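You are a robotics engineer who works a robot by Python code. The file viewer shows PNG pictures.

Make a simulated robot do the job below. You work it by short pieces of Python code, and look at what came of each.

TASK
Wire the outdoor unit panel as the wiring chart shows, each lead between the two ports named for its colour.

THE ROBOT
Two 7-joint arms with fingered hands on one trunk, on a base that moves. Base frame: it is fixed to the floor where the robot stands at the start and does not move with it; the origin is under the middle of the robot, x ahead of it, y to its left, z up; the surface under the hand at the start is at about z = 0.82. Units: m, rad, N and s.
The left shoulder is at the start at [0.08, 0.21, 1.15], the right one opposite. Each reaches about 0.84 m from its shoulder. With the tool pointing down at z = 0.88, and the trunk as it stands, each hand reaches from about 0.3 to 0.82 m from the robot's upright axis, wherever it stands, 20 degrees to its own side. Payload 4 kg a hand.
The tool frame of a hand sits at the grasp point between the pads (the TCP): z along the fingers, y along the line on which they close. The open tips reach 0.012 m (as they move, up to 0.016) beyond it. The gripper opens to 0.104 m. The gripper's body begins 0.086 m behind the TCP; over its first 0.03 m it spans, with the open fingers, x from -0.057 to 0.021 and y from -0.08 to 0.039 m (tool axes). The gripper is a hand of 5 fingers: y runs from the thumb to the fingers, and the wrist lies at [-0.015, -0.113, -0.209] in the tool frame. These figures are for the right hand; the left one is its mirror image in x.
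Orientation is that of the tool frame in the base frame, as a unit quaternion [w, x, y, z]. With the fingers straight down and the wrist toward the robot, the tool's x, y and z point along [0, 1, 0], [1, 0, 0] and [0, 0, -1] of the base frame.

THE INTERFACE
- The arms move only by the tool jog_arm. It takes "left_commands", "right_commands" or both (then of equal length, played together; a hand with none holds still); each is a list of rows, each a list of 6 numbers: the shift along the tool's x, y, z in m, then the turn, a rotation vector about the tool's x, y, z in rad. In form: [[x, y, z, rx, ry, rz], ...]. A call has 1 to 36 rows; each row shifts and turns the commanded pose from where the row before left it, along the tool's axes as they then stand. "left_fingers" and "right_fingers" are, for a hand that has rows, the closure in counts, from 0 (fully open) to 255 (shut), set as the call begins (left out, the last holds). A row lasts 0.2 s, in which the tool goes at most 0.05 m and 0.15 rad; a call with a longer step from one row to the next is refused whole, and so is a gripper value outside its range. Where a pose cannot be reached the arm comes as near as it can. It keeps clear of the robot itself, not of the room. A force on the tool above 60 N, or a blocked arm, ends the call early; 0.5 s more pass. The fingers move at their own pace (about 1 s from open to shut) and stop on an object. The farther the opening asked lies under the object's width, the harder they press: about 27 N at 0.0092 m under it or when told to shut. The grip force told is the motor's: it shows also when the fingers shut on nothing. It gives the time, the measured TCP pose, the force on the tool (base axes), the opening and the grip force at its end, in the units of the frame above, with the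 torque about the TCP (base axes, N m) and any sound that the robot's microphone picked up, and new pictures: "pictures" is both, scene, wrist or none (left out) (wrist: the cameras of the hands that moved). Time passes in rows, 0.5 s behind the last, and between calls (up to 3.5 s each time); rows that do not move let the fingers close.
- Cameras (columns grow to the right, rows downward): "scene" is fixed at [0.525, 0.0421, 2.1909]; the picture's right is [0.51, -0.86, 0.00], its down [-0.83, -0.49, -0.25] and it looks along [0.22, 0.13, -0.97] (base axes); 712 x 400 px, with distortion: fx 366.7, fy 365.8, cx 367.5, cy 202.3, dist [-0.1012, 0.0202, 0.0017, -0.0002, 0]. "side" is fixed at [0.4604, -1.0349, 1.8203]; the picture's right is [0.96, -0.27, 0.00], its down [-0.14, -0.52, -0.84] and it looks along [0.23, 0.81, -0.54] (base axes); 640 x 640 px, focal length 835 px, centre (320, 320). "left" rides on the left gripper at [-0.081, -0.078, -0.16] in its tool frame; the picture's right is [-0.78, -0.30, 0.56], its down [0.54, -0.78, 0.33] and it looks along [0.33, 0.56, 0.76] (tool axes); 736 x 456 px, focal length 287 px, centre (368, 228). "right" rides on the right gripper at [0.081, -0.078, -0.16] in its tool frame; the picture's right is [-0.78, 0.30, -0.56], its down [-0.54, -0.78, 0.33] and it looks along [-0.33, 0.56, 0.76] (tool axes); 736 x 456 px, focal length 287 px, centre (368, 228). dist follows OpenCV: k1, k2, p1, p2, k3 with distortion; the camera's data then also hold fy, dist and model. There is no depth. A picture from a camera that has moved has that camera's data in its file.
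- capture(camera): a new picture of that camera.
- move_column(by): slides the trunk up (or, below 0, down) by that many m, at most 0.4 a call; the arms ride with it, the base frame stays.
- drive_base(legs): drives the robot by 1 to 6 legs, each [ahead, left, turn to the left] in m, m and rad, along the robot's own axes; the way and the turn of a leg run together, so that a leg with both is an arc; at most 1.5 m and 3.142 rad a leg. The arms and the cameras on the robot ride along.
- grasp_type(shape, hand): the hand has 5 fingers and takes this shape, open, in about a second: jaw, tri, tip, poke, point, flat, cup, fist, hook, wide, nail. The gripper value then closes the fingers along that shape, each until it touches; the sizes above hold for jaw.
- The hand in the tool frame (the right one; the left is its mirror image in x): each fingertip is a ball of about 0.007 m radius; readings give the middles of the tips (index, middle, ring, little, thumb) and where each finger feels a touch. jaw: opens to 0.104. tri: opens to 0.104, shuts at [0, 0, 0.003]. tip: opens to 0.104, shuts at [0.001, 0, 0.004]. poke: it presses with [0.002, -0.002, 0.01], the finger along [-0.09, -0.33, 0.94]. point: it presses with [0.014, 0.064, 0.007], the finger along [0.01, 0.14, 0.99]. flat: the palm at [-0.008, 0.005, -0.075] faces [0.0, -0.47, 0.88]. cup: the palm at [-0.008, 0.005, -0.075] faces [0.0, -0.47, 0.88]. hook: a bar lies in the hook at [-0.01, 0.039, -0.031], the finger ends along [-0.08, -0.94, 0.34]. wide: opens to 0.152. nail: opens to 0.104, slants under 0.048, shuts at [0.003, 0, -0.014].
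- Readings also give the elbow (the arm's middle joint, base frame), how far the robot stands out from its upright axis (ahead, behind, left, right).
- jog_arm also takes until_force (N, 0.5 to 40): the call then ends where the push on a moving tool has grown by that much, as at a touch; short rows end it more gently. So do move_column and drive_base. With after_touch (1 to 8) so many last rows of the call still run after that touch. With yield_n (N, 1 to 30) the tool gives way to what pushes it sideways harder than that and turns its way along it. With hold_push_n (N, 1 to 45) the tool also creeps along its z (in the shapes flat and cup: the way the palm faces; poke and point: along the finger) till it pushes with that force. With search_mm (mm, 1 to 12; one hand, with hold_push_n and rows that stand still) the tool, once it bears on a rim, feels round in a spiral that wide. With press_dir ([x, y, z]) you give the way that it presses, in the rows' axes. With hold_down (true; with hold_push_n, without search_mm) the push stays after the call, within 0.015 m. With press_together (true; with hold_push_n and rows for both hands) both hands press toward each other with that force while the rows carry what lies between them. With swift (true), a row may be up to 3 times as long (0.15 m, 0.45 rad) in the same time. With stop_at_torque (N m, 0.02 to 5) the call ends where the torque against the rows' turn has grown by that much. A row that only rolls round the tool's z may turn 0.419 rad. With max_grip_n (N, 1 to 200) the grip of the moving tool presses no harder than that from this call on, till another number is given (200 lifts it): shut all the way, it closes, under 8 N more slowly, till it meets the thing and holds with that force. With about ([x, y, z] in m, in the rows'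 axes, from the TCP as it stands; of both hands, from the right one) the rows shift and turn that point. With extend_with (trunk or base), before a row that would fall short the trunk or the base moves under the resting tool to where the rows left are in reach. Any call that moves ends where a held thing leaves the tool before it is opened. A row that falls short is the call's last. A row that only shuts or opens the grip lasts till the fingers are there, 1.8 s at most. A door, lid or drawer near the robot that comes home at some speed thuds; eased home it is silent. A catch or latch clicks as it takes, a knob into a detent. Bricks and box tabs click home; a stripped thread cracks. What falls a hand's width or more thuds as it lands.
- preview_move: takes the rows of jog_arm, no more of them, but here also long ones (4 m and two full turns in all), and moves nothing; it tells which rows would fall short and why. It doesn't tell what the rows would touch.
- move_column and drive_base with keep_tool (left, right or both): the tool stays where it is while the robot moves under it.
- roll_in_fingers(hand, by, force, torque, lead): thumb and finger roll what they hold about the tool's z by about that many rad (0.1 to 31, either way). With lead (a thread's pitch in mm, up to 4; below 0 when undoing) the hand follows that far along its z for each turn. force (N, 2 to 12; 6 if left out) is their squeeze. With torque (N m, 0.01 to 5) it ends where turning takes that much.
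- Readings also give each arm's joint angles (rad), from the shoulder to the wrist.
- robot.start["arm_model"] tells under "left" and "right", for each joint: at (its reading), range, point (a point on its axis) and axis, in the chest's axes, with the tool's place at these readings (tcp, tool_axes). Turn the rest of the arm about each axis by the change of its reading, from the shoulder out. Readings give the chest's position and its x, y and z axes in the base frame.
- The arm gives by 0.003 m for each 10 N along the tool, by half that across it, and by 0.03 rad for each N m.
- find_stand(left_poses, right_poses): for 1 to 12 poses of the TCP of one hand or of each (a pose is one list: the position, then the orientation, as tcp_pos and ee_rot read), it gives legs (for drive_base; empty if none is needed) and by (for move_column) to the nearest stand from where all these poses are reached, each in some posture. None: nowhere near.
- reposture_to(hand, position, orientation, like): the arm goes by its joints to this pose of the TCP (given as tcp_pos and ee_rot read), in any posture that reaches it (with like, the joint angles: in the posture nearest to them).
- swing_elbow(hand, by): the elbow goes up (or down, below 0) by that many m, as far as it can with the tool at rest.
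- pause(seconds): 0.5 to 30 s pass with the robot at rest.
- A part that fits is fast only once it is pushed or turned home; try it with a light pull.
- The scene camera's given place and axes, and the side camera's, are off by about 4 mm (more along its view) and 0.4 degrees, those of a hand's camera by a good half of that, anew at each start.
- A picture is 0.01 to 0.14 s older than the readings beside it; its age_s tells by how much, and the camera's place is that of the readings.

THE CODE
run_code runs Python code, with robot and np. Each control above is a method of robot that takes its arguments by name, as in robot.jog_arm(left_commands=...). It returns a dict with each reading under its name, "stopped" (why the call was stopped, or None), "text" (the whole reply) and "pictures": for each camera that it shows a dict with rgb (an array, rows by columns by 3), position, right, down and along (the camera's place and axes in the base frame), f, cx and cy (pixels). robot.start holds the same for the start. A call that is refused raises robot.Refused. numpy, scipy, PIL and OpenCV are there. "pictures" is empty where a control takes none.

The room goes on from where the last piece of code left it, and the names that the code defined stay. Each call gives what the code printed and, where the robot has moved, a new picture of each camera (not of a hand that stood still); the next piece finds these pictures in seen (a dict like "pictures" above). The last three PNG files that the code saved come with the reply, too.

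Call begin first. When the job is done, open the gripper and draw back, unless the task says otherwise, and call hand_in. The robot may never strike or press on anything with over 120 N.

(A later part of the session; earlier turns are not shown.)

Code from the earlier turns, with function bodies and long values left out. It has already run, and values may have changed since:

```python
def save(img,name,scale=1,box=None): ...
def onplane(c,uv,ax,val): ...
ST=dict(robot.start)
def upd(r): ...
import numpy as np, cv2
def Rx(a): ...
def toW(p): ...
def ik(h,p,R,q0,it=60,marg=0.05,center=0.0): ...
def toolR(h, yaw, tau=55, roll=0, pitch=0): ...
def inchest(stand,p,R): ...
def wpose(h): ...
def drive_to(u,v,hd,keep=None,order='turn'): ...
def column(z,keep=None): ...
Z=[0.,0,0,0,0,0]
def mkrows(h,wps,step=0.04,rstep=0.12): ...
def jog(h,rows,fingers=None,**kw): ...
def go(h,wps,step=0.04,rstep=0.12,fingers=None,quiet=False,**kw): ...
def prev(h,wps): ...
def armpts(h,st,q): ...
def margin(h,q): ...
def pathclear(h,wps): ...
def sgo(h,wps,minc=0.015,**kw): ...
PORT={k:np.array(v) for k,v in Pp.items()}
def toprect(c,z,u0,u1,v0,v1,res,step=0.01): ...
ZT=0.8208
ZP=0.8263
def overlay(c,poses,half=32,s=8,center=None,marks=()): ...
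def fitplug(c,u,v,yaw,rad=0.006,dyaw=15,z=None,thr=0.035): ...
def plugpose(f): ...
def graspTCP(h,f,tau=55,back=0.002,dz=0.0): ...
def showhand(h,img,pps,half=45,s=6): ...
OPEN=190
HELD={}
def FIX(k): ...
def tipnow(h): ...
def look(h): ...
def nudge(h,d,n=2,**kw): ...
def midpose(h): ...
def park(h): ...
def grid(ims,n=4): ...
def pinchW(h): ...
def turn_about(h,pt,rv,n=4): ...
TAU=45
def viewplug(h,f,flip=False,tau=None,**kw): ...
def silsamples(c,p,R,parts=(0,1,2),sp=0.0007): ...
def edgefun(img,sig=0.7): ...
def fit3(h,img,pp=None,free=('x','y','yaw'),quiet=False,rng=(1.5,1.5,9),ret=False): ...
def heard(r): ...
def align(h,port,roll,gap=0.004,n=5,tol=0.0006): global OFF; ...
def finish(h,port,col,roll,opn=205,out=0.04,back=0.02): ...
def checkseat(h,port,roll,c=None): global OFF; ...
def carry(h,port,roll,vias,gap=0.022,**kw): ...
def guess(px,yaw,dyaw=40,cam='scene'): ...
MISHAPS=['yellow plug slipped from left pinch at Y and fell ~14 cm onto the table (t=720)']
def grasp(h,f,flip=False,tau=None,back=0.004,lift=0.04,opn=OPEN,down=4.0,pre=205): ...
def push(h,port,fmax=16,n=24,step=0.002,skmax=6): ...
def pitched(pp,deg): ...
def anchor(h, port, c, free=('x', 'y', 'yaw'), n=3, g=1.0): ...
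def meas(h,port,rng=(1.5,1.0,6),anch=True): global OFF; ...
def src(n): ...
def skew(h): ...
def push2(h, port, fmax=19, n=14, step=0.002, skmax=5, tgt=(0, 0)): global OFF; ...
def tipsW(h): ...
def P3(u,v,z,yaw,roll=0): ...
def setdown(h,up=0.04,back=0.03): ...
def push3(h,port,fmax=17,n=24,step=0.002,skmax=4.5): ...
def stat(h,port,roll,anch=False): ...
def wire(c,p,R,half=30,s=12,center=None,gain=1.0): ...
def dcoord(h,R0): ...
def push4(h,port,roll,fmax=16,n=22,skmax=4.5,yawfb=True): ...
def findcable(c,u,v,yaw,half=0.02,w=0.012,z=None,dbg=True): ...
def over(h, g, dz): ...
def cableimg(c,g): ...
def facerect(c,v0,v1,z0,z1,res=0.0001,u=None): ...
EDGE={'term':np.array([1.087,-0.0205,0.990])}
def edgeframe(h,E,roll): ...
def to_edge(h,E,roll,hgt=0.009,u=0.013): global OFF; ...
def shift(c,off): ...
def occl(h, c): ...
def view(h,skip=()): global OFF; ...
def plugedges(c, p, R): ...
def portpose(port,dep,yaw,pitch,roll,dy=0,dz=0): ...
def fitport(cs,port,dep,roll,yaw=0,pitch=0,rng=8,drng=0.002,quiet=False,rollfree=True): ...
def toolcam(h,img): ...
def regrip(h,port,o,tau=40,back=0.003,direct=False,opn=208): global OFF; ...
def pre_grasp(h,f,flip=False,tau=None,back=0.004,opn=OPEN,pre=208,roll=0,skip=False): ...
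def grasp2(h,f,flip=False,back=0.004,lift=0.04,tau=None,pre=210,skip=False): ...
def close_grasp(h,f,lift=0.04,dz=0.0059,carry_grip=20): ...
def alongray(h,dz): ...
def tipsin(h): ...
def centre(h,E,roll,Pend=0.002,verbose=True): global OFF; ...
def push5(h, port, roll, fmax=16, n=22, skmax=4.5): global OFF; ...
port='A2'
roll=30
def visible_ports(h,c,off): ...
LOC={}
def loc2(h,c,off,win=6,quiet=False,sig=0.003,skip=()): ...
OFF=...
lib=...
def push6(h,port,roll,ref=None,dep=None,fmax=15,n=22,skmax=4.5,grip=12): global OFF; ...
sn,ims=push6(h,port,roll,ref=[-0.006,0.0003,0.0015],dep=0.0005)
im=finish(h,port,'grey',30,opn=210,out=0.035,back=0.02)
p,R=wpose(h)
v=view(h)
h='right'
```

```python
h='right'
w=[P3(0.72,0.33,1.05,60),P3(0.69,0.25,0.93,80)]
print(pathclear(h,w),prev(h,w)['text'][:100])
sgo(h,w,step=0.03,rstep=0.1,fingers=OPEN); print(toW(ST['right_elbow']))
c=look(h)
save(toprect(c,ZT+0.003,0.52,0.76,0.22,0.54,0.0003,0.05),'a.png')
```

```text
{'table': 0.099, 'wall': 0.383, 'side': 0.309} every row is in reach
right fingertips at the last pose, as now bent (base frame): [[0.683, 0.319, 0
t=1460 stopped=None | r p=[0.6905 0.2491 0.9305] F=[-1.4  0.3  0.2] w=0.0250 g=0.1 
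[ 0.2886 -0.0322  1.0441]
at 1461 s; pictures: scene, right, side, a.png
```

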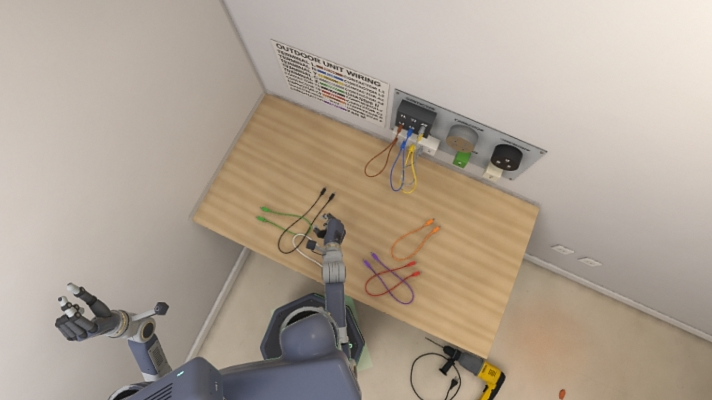

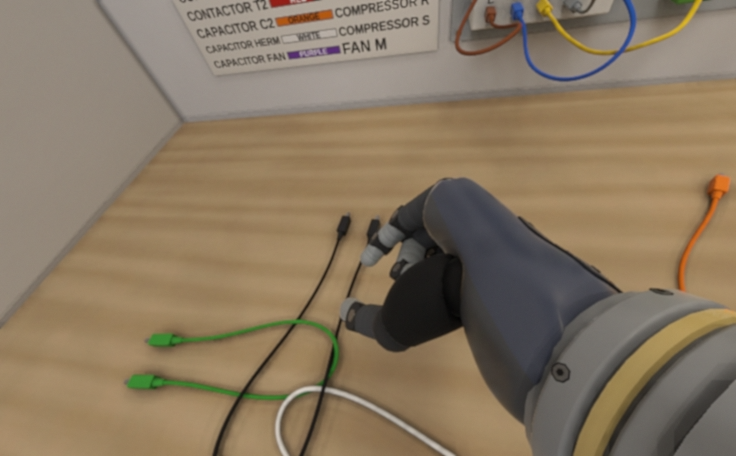

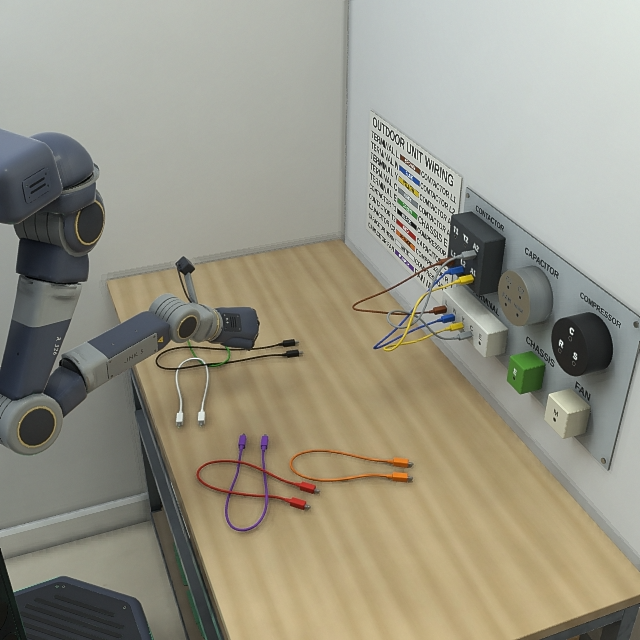

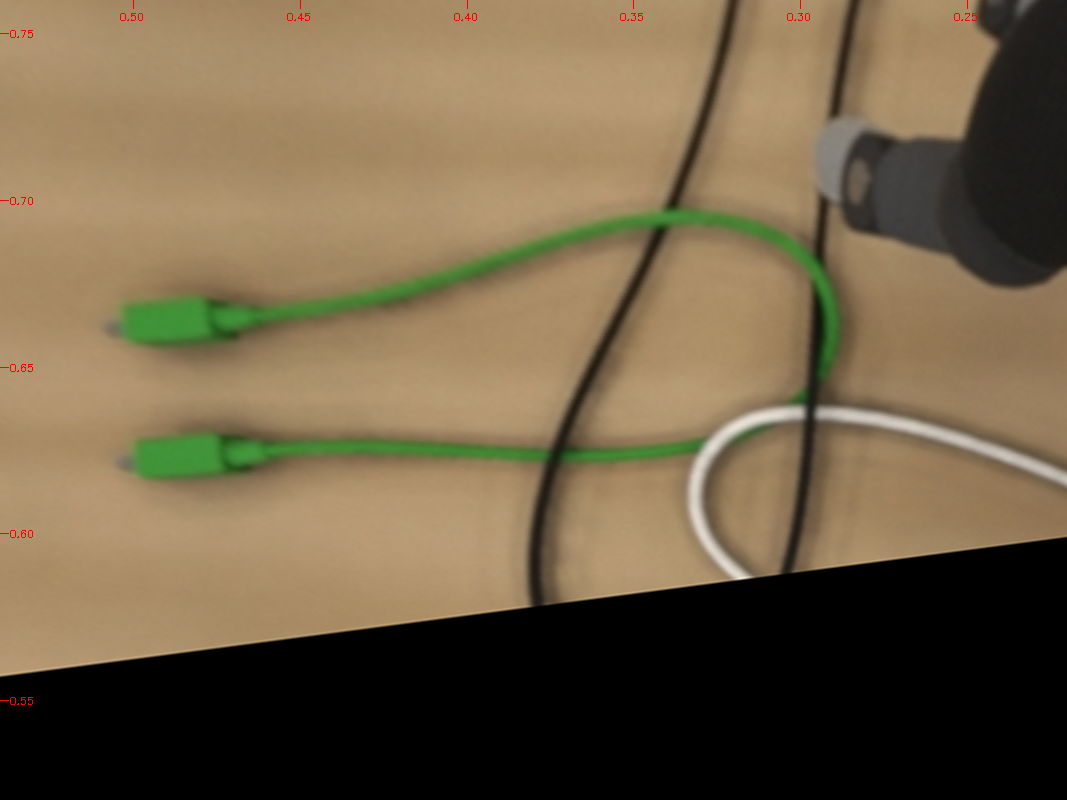

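```python
f=(0.664,0.49,93)
sgo(h,[P3(0.67,0.40,0.92,90)],quiet=True)
f,c=viewplug(h,f)
a=overlay(c,[plugpose(f)],40,6)
save(np.hstack([a,grasp2(h,f)]),'b.png'); print(toW(ST['right_elbow']))
```

```text
plug (0.6619, 0.4863, 93.9359)
touch dz 0.0040 [0, 4] tips z [11.1 11. ] F [0.1 0.1 0.4]
inhand fit {'x': -2.4, 'y': -1.6, 'yaw': 4.5}
fit3 {'x': 0.1, 'y': 0.4, 'yaw': -0.4} score 0.82 n=44
fit3 {'x': 0.0, 'y': 0.2, 'yaw': -1.9} score 0.88 n=43
e 2.4 F [-0.1 -0.   0.1] g 9 tips in plug frame mm [[-0.2, -10.6, 4.5], [-1.3, 10.7, 4.2]]
[0.3937 0.0633 0.9979]
at 1474 s; pictures: scene, right, side, b.png
```

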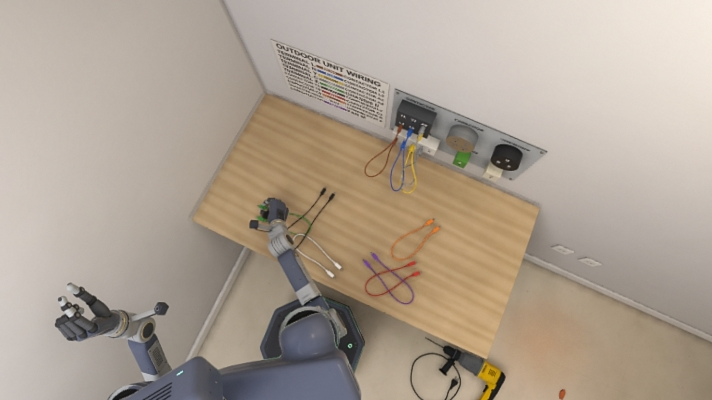

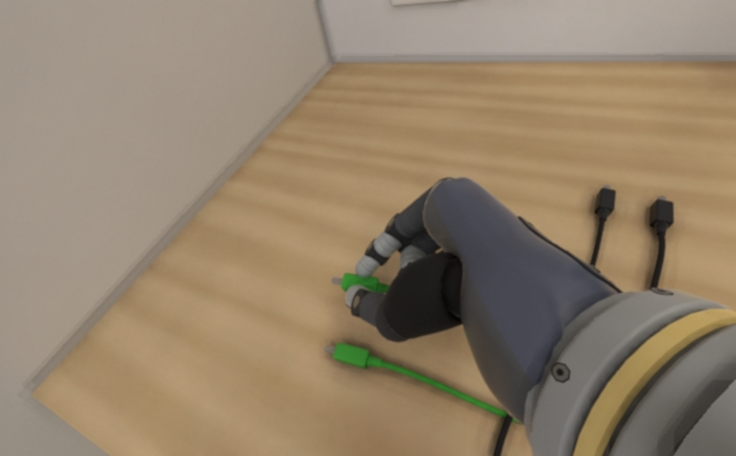

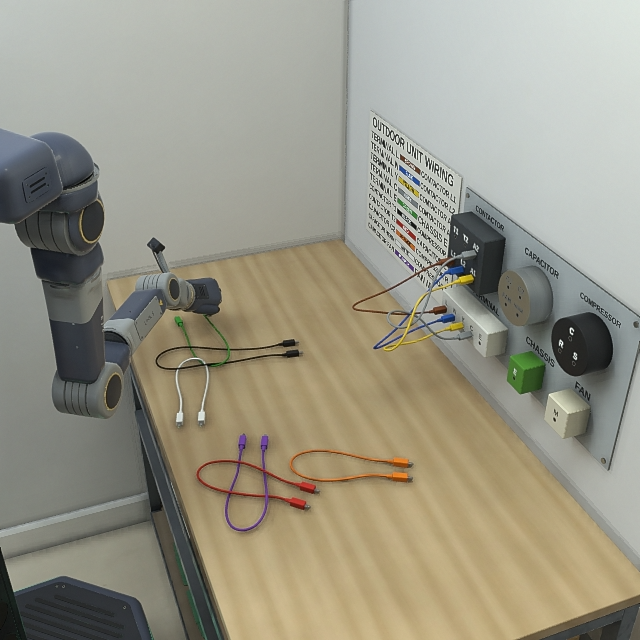

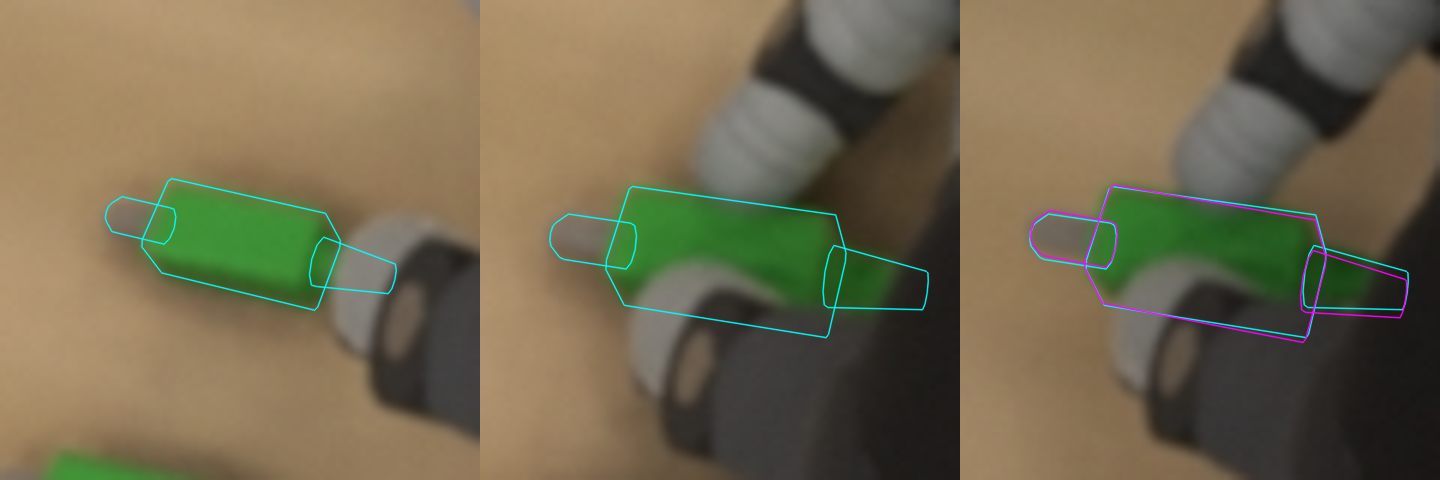

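```python
sgo(h,[P3(0.68,0.44,0.93,90),P3(0.72,0.3,0.96,80),P3(0.76,0.2,0.96,70)],step=0.012,rstep=0.08)
a=toprect(FIX('scene'),ZP,0.48,0.92,0.0,0.55,0.001,0.1)
sgo(h,[P3(0.80,0.13,1.0,65)],step=0.008,rstep=0.08)
save(np.hstack([a,toprect(FIX('scene'),ZP,0.48,0.92,0.0,0.55,0.001,0.1)]),'a.png')
```

```text
t=1479 stopped=stopped in row 20 (right hand): the held thing left the tool; the commanded pose is now the measured one | r p=[0.7158 0.3147 0.9581] F=[ 0.4 -0.   0.2] w=0.0020 g=0.0 stopped in row 20 (right hand): the held thing left the tool; the commanded pose is now the measured one
Traceback (most recent call last):
  File "code161", line 1, in <module>
    sgo(h,[P3(0.68,0.44,0.93,90),P3(0.72,0.3,0.96,80),P3(0.76,0.2,0.96,70)],step=0.012,rstep=0.08)
    ~~~^^^^^^^^^^^^^^^^^^^^^^^^^^^^^^^^^^^^^^^^^^^^^^^^^^^^^^^^^^^^^^^^^^^^^^^^^^^^^^^^^^^^^^^^^^^
Exception: stopped: stopped in row 20 (right hand): the held thing left the tool; the commanded pose is now the measured one
at 1479 s; pictures: scene, right, side
```

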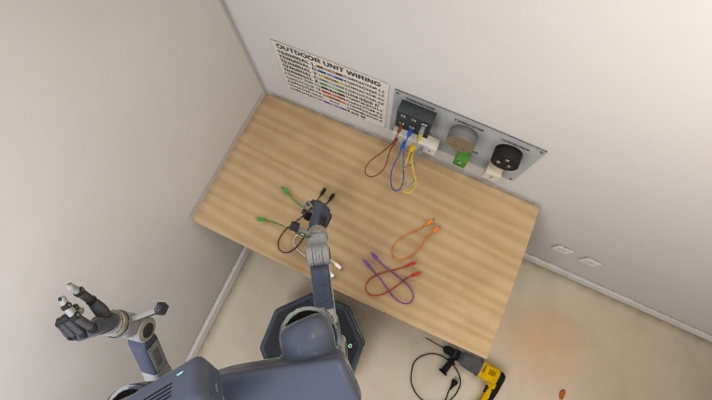

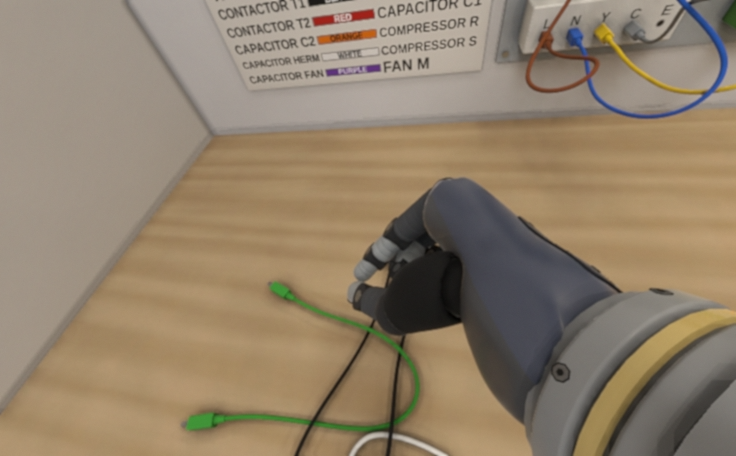

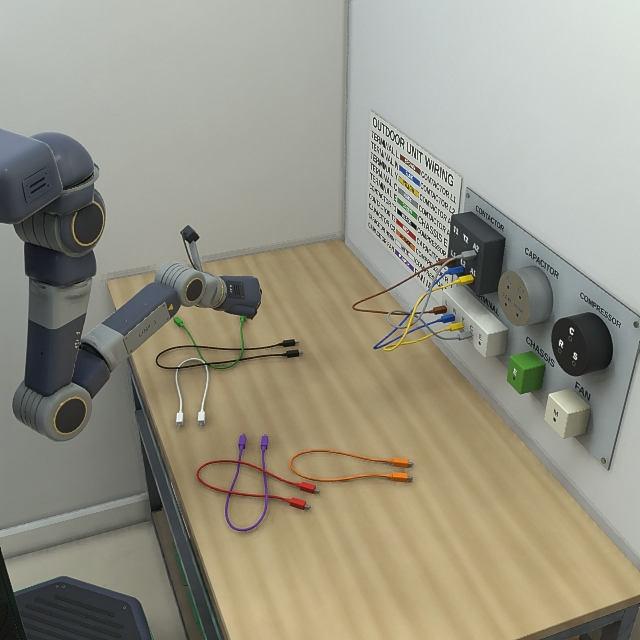

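```python
print(heard(ST)); MISHAPS.append('t=1479: green plug slipped out of the right pinch ~13 cm above the table and fell on it'); HELD.pop('right',None)
lib='''
def pre_grasp(h,f,flip=False,tau=None,back=0.004,opn=OPEN,pre=208,roll=0,skip=False):
    tau=tau or TAU
    g=(f[0],f[1],f[2]+(180 if flip else 0)); p,R=graspTCP(h,g,tau,back)
    p=p+R@[0,0.0008,0]
    if not skip:
        sgo(h,[(p+[0,0,0.03],R)],minc=0.002,quiet=True,fingers=opn)
        go(h,[(p+[0,0,0.008],R)],step=0.008,quiet=True,fingers=pre)
    r=jog(h,mkrows(h,[(p+[0,0,-0.004],R)],0.001),until_force=2.5,fingers=pre); log=[]
    for k in range(14):
        F=toW(upd(robot.pause(seconds=0.6))[h+'_mean force']); dz=wpose(h)[0][2]-p[2]; log.append('%.1f/%.1fN'%(dz*1000,F[2]))
        if F[2]>1.5: break
        nudge(h,[0,0,-0.0012 if dz>0.004 else -0.0007],2)
    tt=ST.get(h+'_touch') or []; Rt=wpose(h)[1]
    print('touch',' '.join(log),{i:(Rt@(np.array(t)-ST[h+'_fingertips'][i])*1000).round(0).tolist() for i,t in enumerate(tt) if t},'tips z',((tipsW(h)[[0,4],2]-ZT)*1000).round(1))
    if dz>0.0045 or F[2]<1.5: raise Exception('touch not as expected')
'''
open('lib39.py','w').write(lib); exec(lib)
jog(h,[Z]*3,fingers=OPEN)
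c=look(h); q=onplane(c,(281,290),2,ZP); f=tuple(float(x) for x in fitplug(c,q[0],q[1],65,dyaw=20)); print(f)
sgo(h,[P3(0.74,0.38,0.92,f[2])],quiet=True)
f,c=viewplug(h,f)
a=overlay(c,[plugpose(f)],40,6)
pre_grasp(h,f); c=look(h)
save(np.hstack([a,overlay(c,[plugpose(f)],40,6)]),'b.png')
```

```text
[]
(0.7614251953084319, 0.4471951289301349, 65.89340935884961)
plug (0.7632, 0.4479, 64.7905)
touch 0.9/1.5N {4: [-0.0, 3.0, -10.0]} tips z [8.9 8.8]
at 1489 s; pictures: scene, right, side, b.png
```

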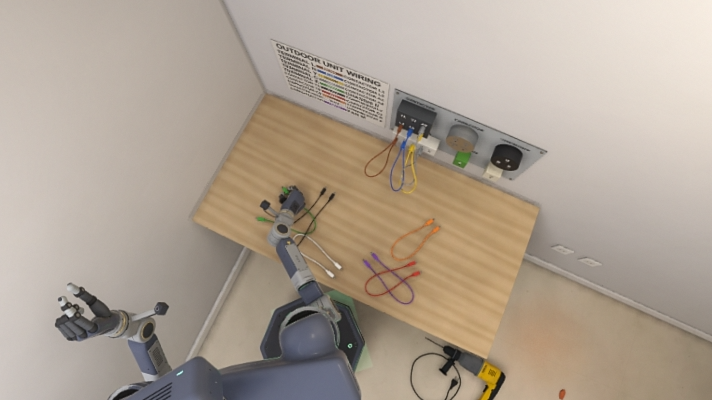

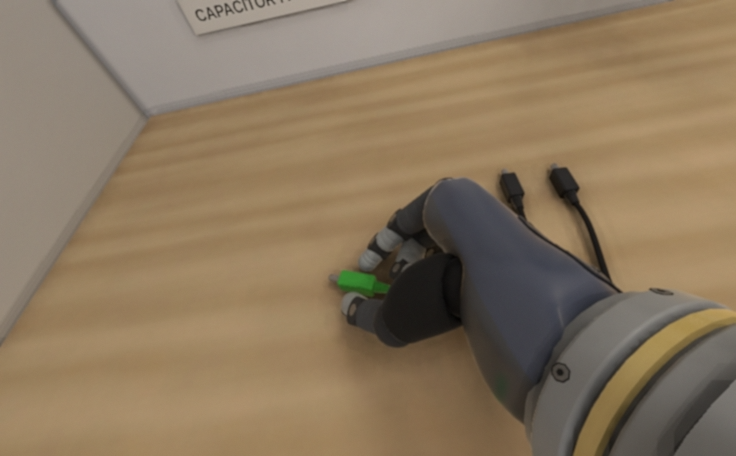

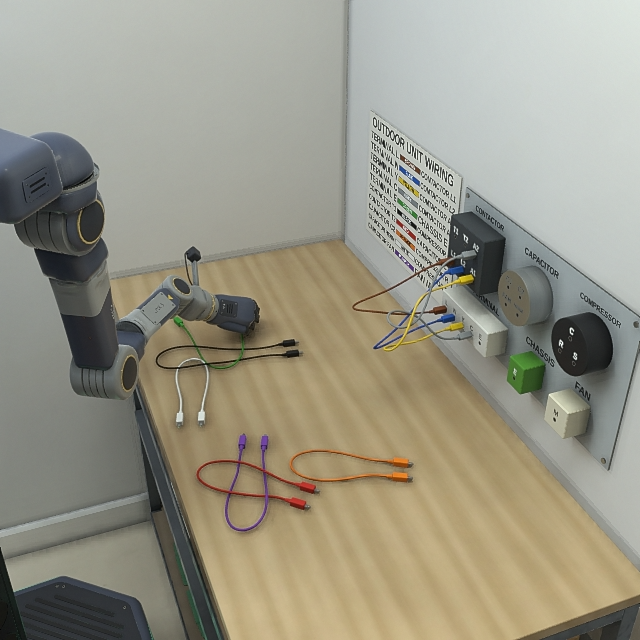

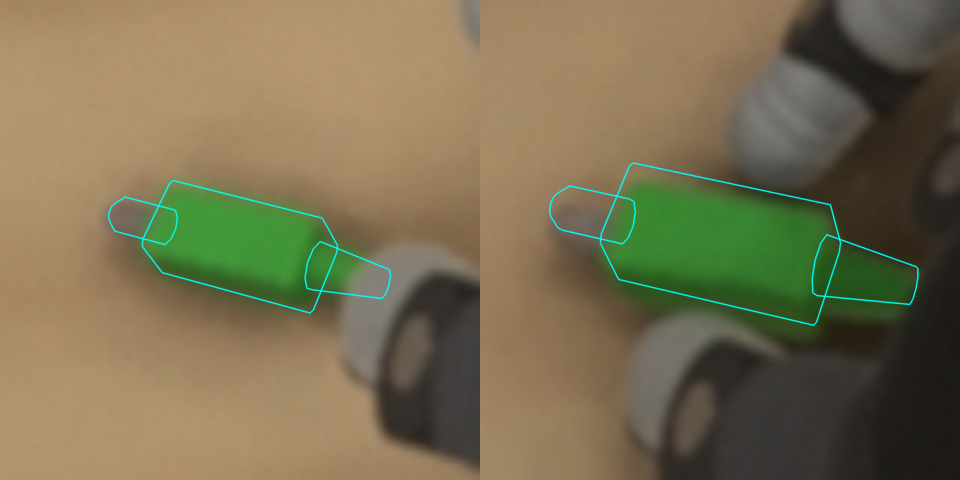

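```python
f=tuple(float(x) for x in fitplug(c,*f,rad=0.003,dyaw=5))
b=close_grasp(h,f,lift=0.03)
upd(robot.pause(seconds=4)); c=look(h); print(tipsin(h),ST['right_gripper_force'])
save(np.hstack([b,showhand(h,c['rgb'],[HELD[h]],40,6)]),'b.png')
```

```text
inhand fit {'x': -0.8, 'y': 1.0, 'yaw': 1.6}
fit3 {'x': 0.5, 'y': 0.5, 'yaw': -1.3} score 0.84 n=51
fit3 {'x': -0.4, 'y': 0.1, 'yaw': 2.5} score 0.93 n=48
e -0.9 F [-0.3  0.2  1.7] g 9 tips in plug frame mm [[-2.4, -9.5, 3.4], [-2.5, 11.8, 3.4]]
[[-2.4, -9.5, 3.4], [-2.5, 11.8, 3.4]] 8.8
at 1498 s; pictures: scene, right, side, b.png
```

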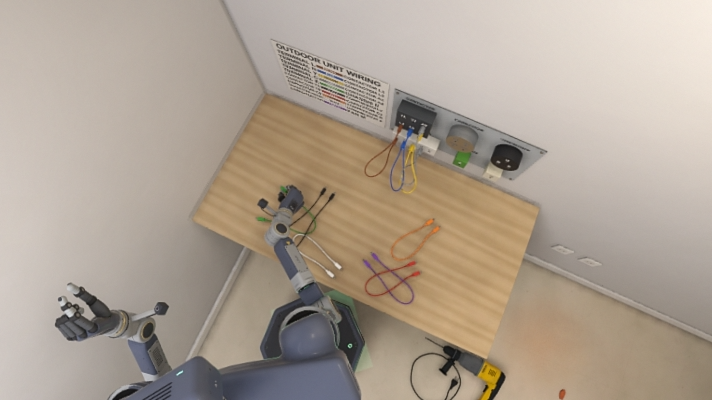

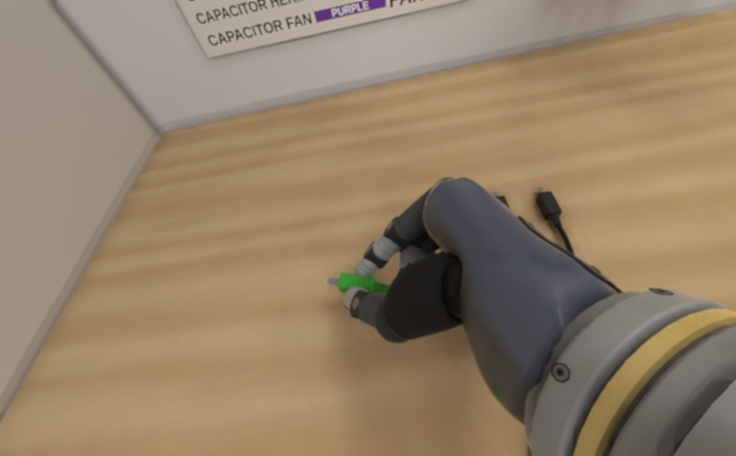

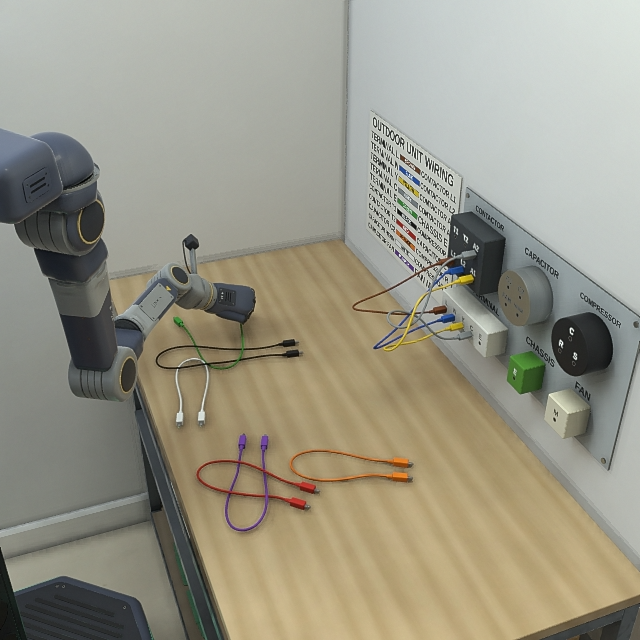

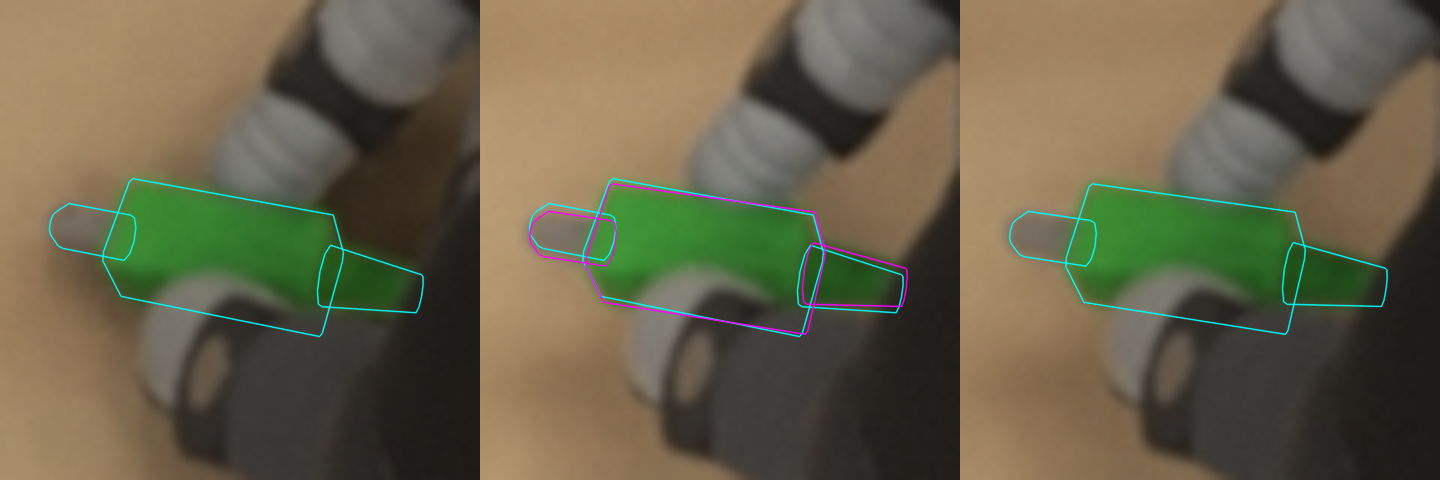

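```python
def tv(u0=0.48,u1=0.98,v0=-0.1,v1=0.55,cam='scene',res=0.001): return toprect(FIX(cam),ZP,u0,u1,v0,v1,res,0.1)
sgo(h,[P3(0.80,0.38,0.92,60),P3(0.82,0.26,0.94,55)],step=0.012,rstep=0.08,quiet=True)
c=look(h); i1=showhand(h,c['rgb'],[HELD[h]],40,4)
sgo(h,[P3(0.80,0.13,0.93,55)],step=0.01,rstep=0.08)
c=look(h); i2=showhand(h,c['rgb'],[HELD[h]],40,4)
save(np.hstack([i1,i2]),'b.png'); save(np.hstack([tv(),tv(cam='side')]),'a.png')
```

```text
t=1506 stopped=None | r p=[0.7995 0.1305 0.9299] F=[ 0.1 -0.1 -0.3] w=0.0080 g=9.4 right_touch: [[0.001, 0.0043, 0.004], -, -, -, [-0.0001, -0.0083, 0.0026]]
at 1507 s; pictures: scene, right, side, b.png, a.png
```

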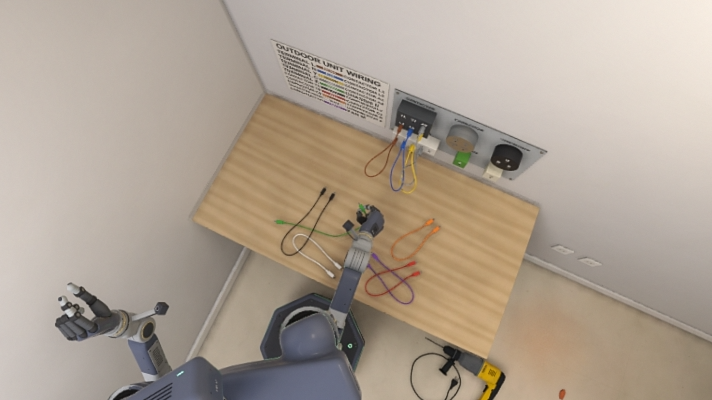

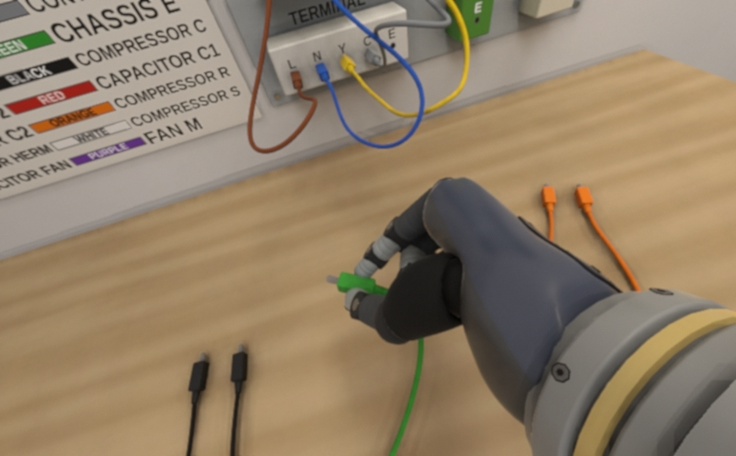

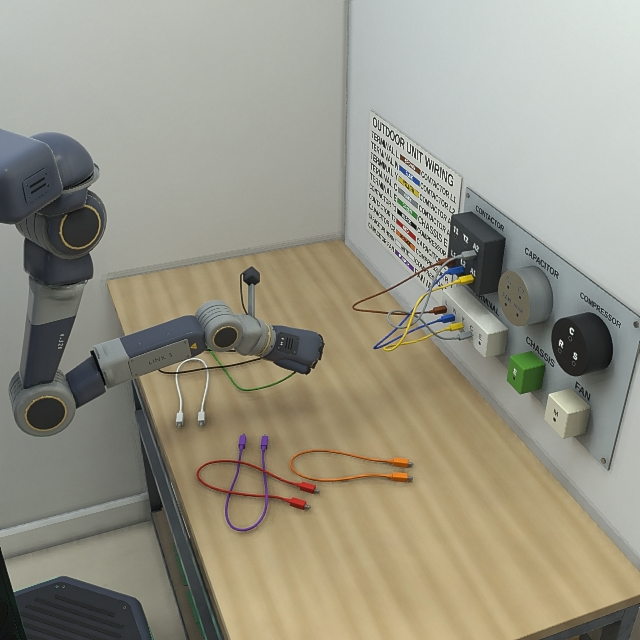

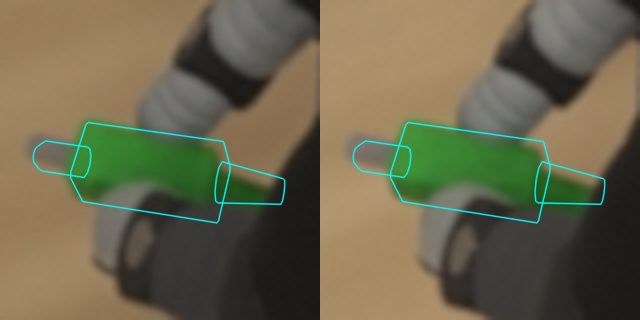

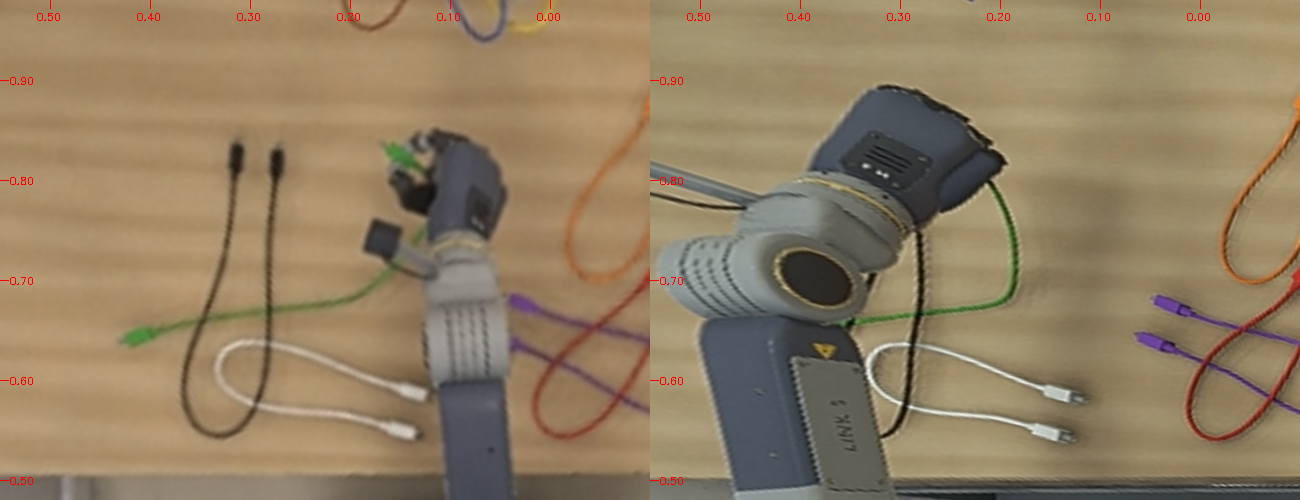

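```python
sgo(h,[P3(0.81,0.03,0.99,50),P3(0.81,-0.03,1.08,45)],step=0.008,rstep=0.08)
c=look(h); i2=showhand(h,c['rgb'],[HELD[h]],40,4)
save(i2,'b.png'); save(np.hstack([tv(),tv(cam='side')]),'a.png')
```

```text
t=1514 stopped=None | r p=[ 0.809  -0.0295  1.0806] F=[-1.5  0.1  0.3] w=0.0080 g=9.0 right_touch: [[0.0017, 0.0041, 0.0041], -, -, -, [0.0, -0.0087, 0.003]]
at 1514 s; pictures: scene, right, side, b.png, a.png
```

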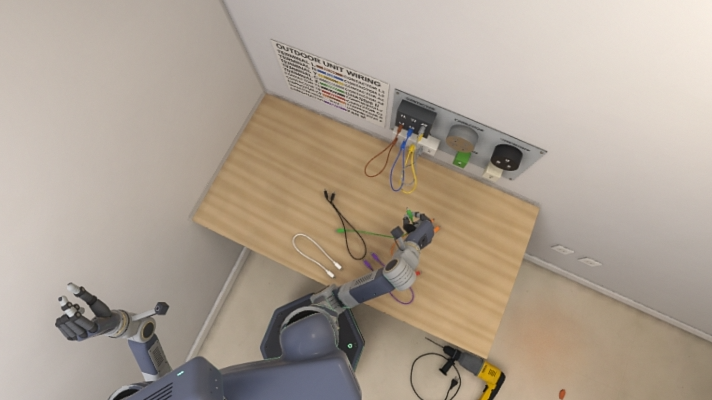

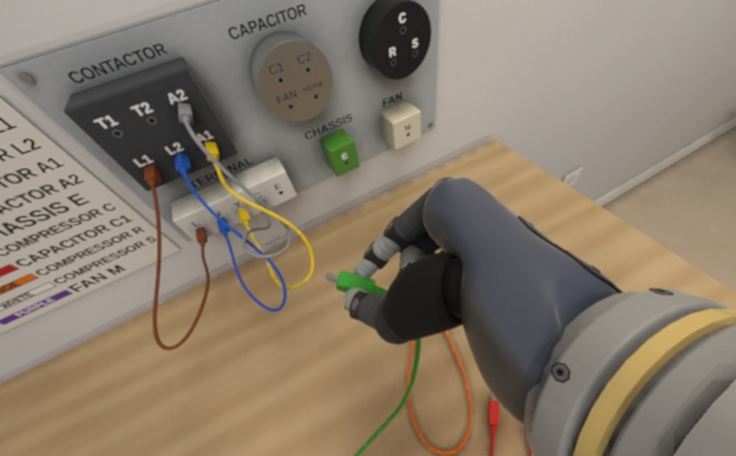

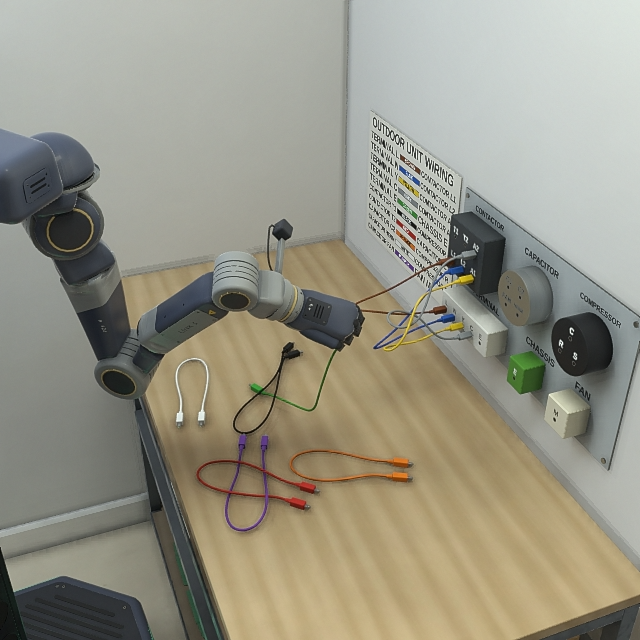

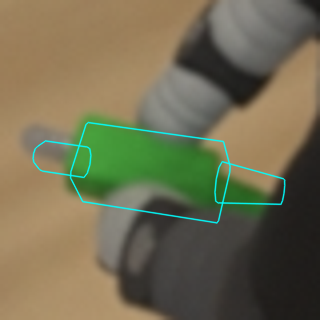

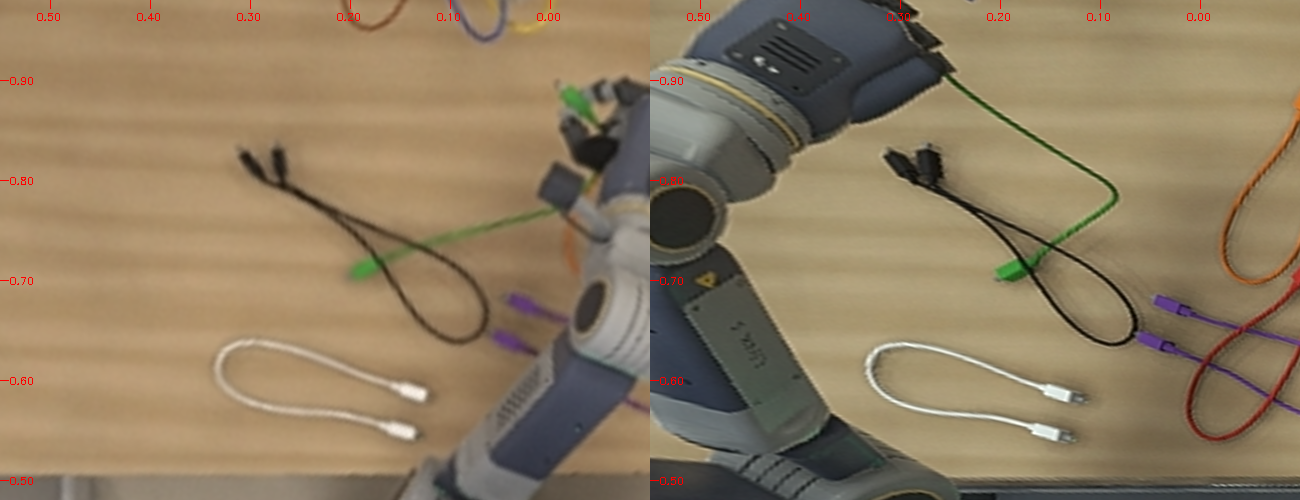

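```python
column(1.36,keep='right')
sgo(h,[P3(0.79,0.06,1.17,50),P3(0.76,0.18,1.23,55),P3(0.76,0.22,1.28,55)],step=0.008,rstep=0.08)
upd(robot.pause(seconds=2))
c=look(h); i2=showhand(h,c['rgb'],[HELD[h]],40,4)
save(i2,'b.png')
```

```text
t=1526 stopped=None | r p=[0.7609 0.2197 1.2807] F=[-0.2 -0.4 -0.5] w=0.0080 g=9.3 right_touch: [[0.0008, 0.0043, 0.004], -, -, -, [0.0008, -0.0078, 0.0027]]
at 1529 s; pictures: scene, right, left, side, b.png
```

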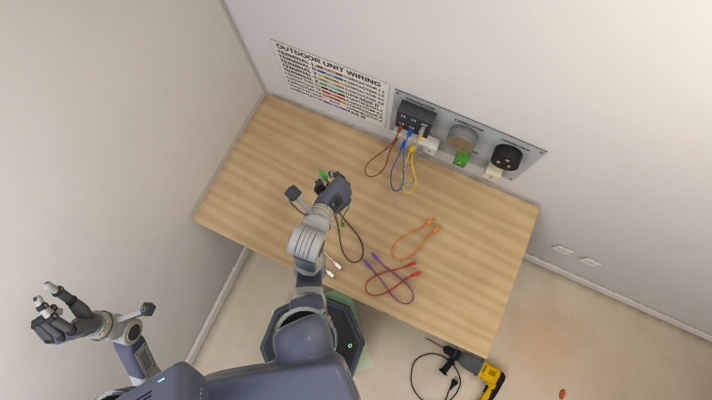

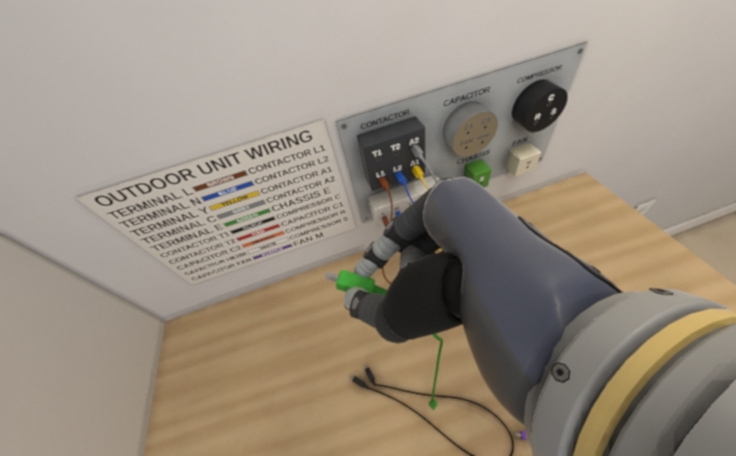

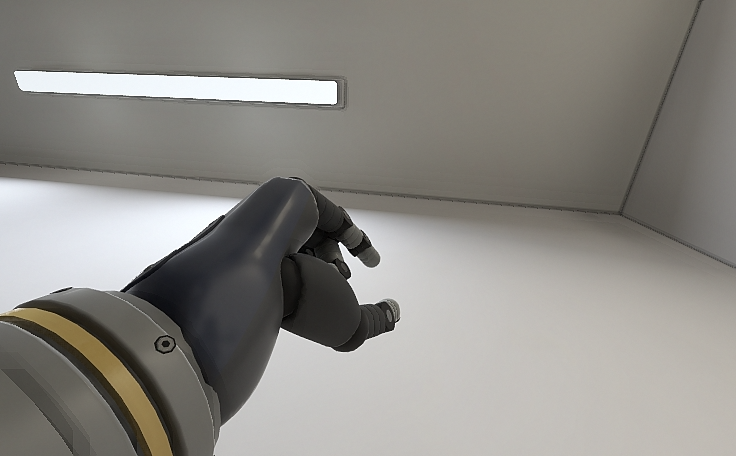

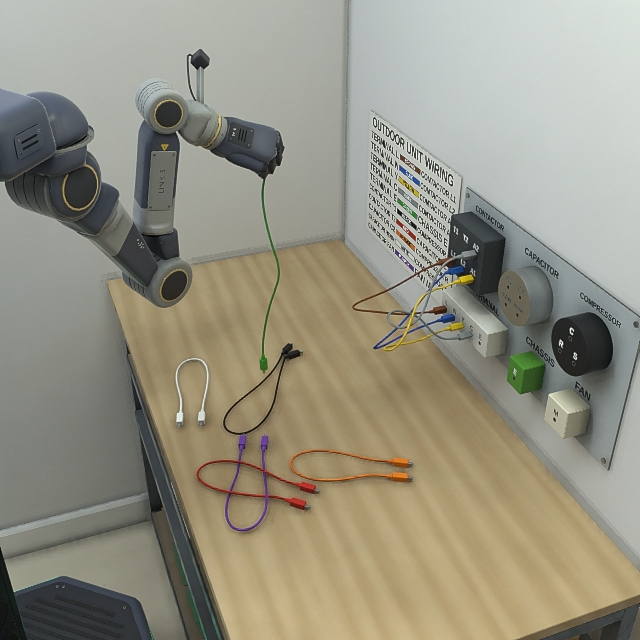

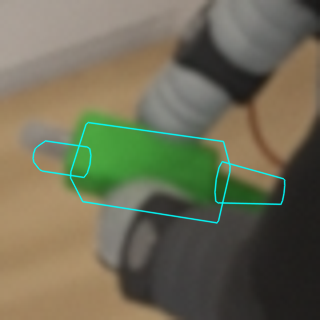

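```python
EDGE['ch']=np.array([1.087,-0.115-0.0225,0.990])
def bestik(hh,st,p,R,q0=None):
    pc,Rc=inchest(st,p,R)
    q0=q0 if q0 is not None else (np.array([0.9,0.7,0.1,1.0,-1.45,-1.15,2.0]) if hh=='left' else np.array([0.6,0.5,0,1.3,0.3,-0.8,0]))
    q,e=ik(hh,pc,Rc,q0,center=0.3)
    if e>2e-3: return None
    return margin(hh,q).min(),armpts(hh,st,q)[3],q
for hh,sts in (('right',[(0.19,0.07,55,1.27),(0.19,-0.05,50,1.27),(0.19,-0.08,35,1.27)]),('left',[(0.195,-0.05,-68,1.27),(0.195,-0.085,-80,1.27)])):
    for st in sts:
        print(hh,st)
        for k in ['E','term','chE','M','FAN','HERM','cS','C2','cR','T2','C1','T1','cC']:
            P=EDGE[k]+[0.012,0,0] if k in EDGE else PORT[k]-[0.015,0,0]; out=[]
            for ro in (-45,-20,0,20,30,45):
                R=toolR(hh,0,45,ro); b=bestik(hh,(st[0],st[1],st[2],1.24 if P[2]<1 else 1.30),P,R)
                out.append('  -  ' if b is None else '%.2f ' %b[0])
            print('  %-5s'%k,' '.join(out))
```

```text
right (0.19, 0.07, 55, 1.27)
  E       -   0.57  0.77  0.87  0.90  0.88 
  term    -   0.48  0.66  0.74  0.75  0.74 
  chE   0.43  0.72  0.83  0.86  0.84  0.76 
  M     0.41  0.66  0.71  0.64  0.56  0.36 
  FAN   0.61  0.82  0.91  0.91  0.85  0.75 
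  HERM  0.65  0.85  0.92  0.93  0.86  0.75 
  cS    0.64  0.78  0.78  0.67  0.57  0.35 
  C2    0.75  0.90  0.95  0.87  0.80  0.69 
  cR    0.68  0.83  0.84  0.77  0.69  0.53 
  T2    0.26  0.56  0.73  0.78  0.77  0.73 
  C1    0.70  0.87  0.94  0.85  0.79  0.69 
  T1      -   0.40  0.62  0.76  0.77  0.75 
  cC    0.75  0.86  0.84  0.74  0.65  0.47 
right (0.19, -0.05, 50, 1.27)
  E       -     -   0.31  0.60  0.69  0.78 
  term    -     -     -   0.48  0.57  0.65 
  chE     -   0.46  0.69  0.81  0.85  0.86 
  M     0.35  0.67  0.79  0.83  0.82  0.76 
  FAN     -   0.45  0.67  0.81  0.84  0.80 
  HERM  0.23  0.58  0.75  0.86  0.85  0.79 
  cS    0.63  0.82  0.89  0.89  0.86  0.75 
  C2    0.39  0.64  0.78  0.81  0.79  0.73 
  cR    0.59  0.80  0.88  0.91  0.85  0.75 
  T2      -     -     -   0.37  0.52  0.68 
  C1    0.22  0.52  0.70  0.79  0.78  0.74 
  T1      -     -     -     -   0.34  0.56 
  cC    0.71  0.86  0.92  0.86  0.79  0.69 
right (0.19, -0.08, 35, 1.27)
  E       -     -     -     -     -   0.34 
  term    -     -     -     -     -     -  
  chE     -     -     -   0.45  0.54  0.62 
  M       -   0.28  0.52  0.64  0.66  0.65 
  FAN     -     -     -   0.36  0.48  0.61 
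  HERM    -     -   0.22  0.49  0.58  0.67 
  cS    0.22  0.52  0.66  0.72  0.73  0.70 
  C2      -     -   0.28  0.52  0.60  0.68 
  cR      -   0.44  0.61  0.71  0.73  0.73 
  T2      -     -     -     -     -     -  
  C1      -     -     -   0.39  0.50  0.62 
  T1      -     -     -     -     -     -  
  cC    0.30  0.55  0.67  0.73  0.74  0.73 
left (0.195, -0.05, -68, 1.27)
  E     0.87  0.95  0.87  0.72  0.61  0.39 
  term  0.82  0.81  0.72  0.56  0.44    -  
  chE   0.92  0.84  0.67  0.39    -     -  
  M     0.77  0.50    -     -     -     -  
  FAN   0.78  0.87  0.86  0.73  0.63  0.46 
  HERM  0.80  0.85  0.81  0.63  0.51  0.30 
  cS    0.78  0.51    -     -     -     -  
  C2    0.74  0.80  0.77  0.69  0.60  0.44 
  cR    0.85  0.66  0.38    -     -     -  
  T2    0.68  0.87  1.00  0.98  0.94  0.82 
  C1    0.73  0.82  0.82  0.76  0.71  0.57 
  T1    0.69  0.87  0.95  0.94  0.89  0.77 
  cC    0.79  0.61  0.31    -     -     -  
left (0.195, -0.085, -80, 1.27)
  E     0.58  0.75  0.80  0.73  0.66  0.50 
  term  0.57  0.72  0.76  0.65  0.56  0.37 
  chE   0.86  0.92  0.81  0.63  0.50  0.23 
  M     0.89  0.74  0.51    -     -     -  
  FAN   0.76  0.89  0.92  0.85  0.78  0.64 
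  HERM  0.79  0.93  0.92  0.80  0.72  0.57 
  cS    0.85  0.77  0.57  0.26    -     -  
  C2    0.74  0.87  0.91  0.85  0.79  0.67 
  cR    0.83  0.84  0.69  0.46  0.31    -  
  T2    0.36  0.56  0.67  0.69  0.65  0.53 
  C1    0.73  0.89  0.93  0.88  0.83  0.73 
  T1    0.25  0.47  0.58  0.62  0.59  0.46 
  cC    0.78  0.78  0.67  0.45  0.31    -
at 1529 s; pictures: none, as the robot has not moved
```

```python
h='right'
sgo(h,[P3(0.85,0.19,1.28,55)],step=0.012,quiet=True)
drive_to(0.188,0.04,55,keep='right')
sgo(h,[P3(0.865,0.11,1.26,55)],step=0.008,quiet=True); upd(robot.pause(seconds=2))
sgo(h,[P3(0.86,0.095,1.215,55),P3(0.845,0.04,1.17,50),P3(0.84,-0.04,1.09,40,10)],step=0.01,rstep=0.08,quiet=True)
column(1.25,keep='right')
sgo(h,[P3(0.88,-0.10,1.01,25,25),P3(0.98,-0.09,1.0,10,40),P3(1.03,-0.06,1.02,0,45)],step=0.012,rstep=0.08)
c=look(h); OFF=loc2(h,c,OFF); print(ST['right_joint angles'],toW(ST['right_elbow']))
save(showhand(h,c['rgb'],[HELD[h]],40,6),'b.png')
```

```text
stand [ 0.19   0.04  55.204  1.356] None
t=1553 stopped=None | r p=[ 1.0297 -0.0598  1.0204] F=[ 0.5 -0.  -0.9] w=0.0072 g=8.3 right_touch: [[0.0012, 0.0043, 0.0036], -, -, -, [0.0012, -0.008, 0.0034]]
off [-1.2 -0.6  2.6] sd [0.2 0.1 0.2] rot [ 0.06 -0.02 -0.09] C1:0.96/0.0 C2:0.95/0.1 E:0.97/0.1 FAN:0.98/0.1 HERM:0.95/0.2 M:0.99/0.0 chE:0.98/0.1
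[0.698, 0.972, 0.733, 1.21, -0.394, -1.398, 1.655] [0.6327 0.0553 1.0682]
at 1554 s; pictures: scene, right, left, side, b.png
```

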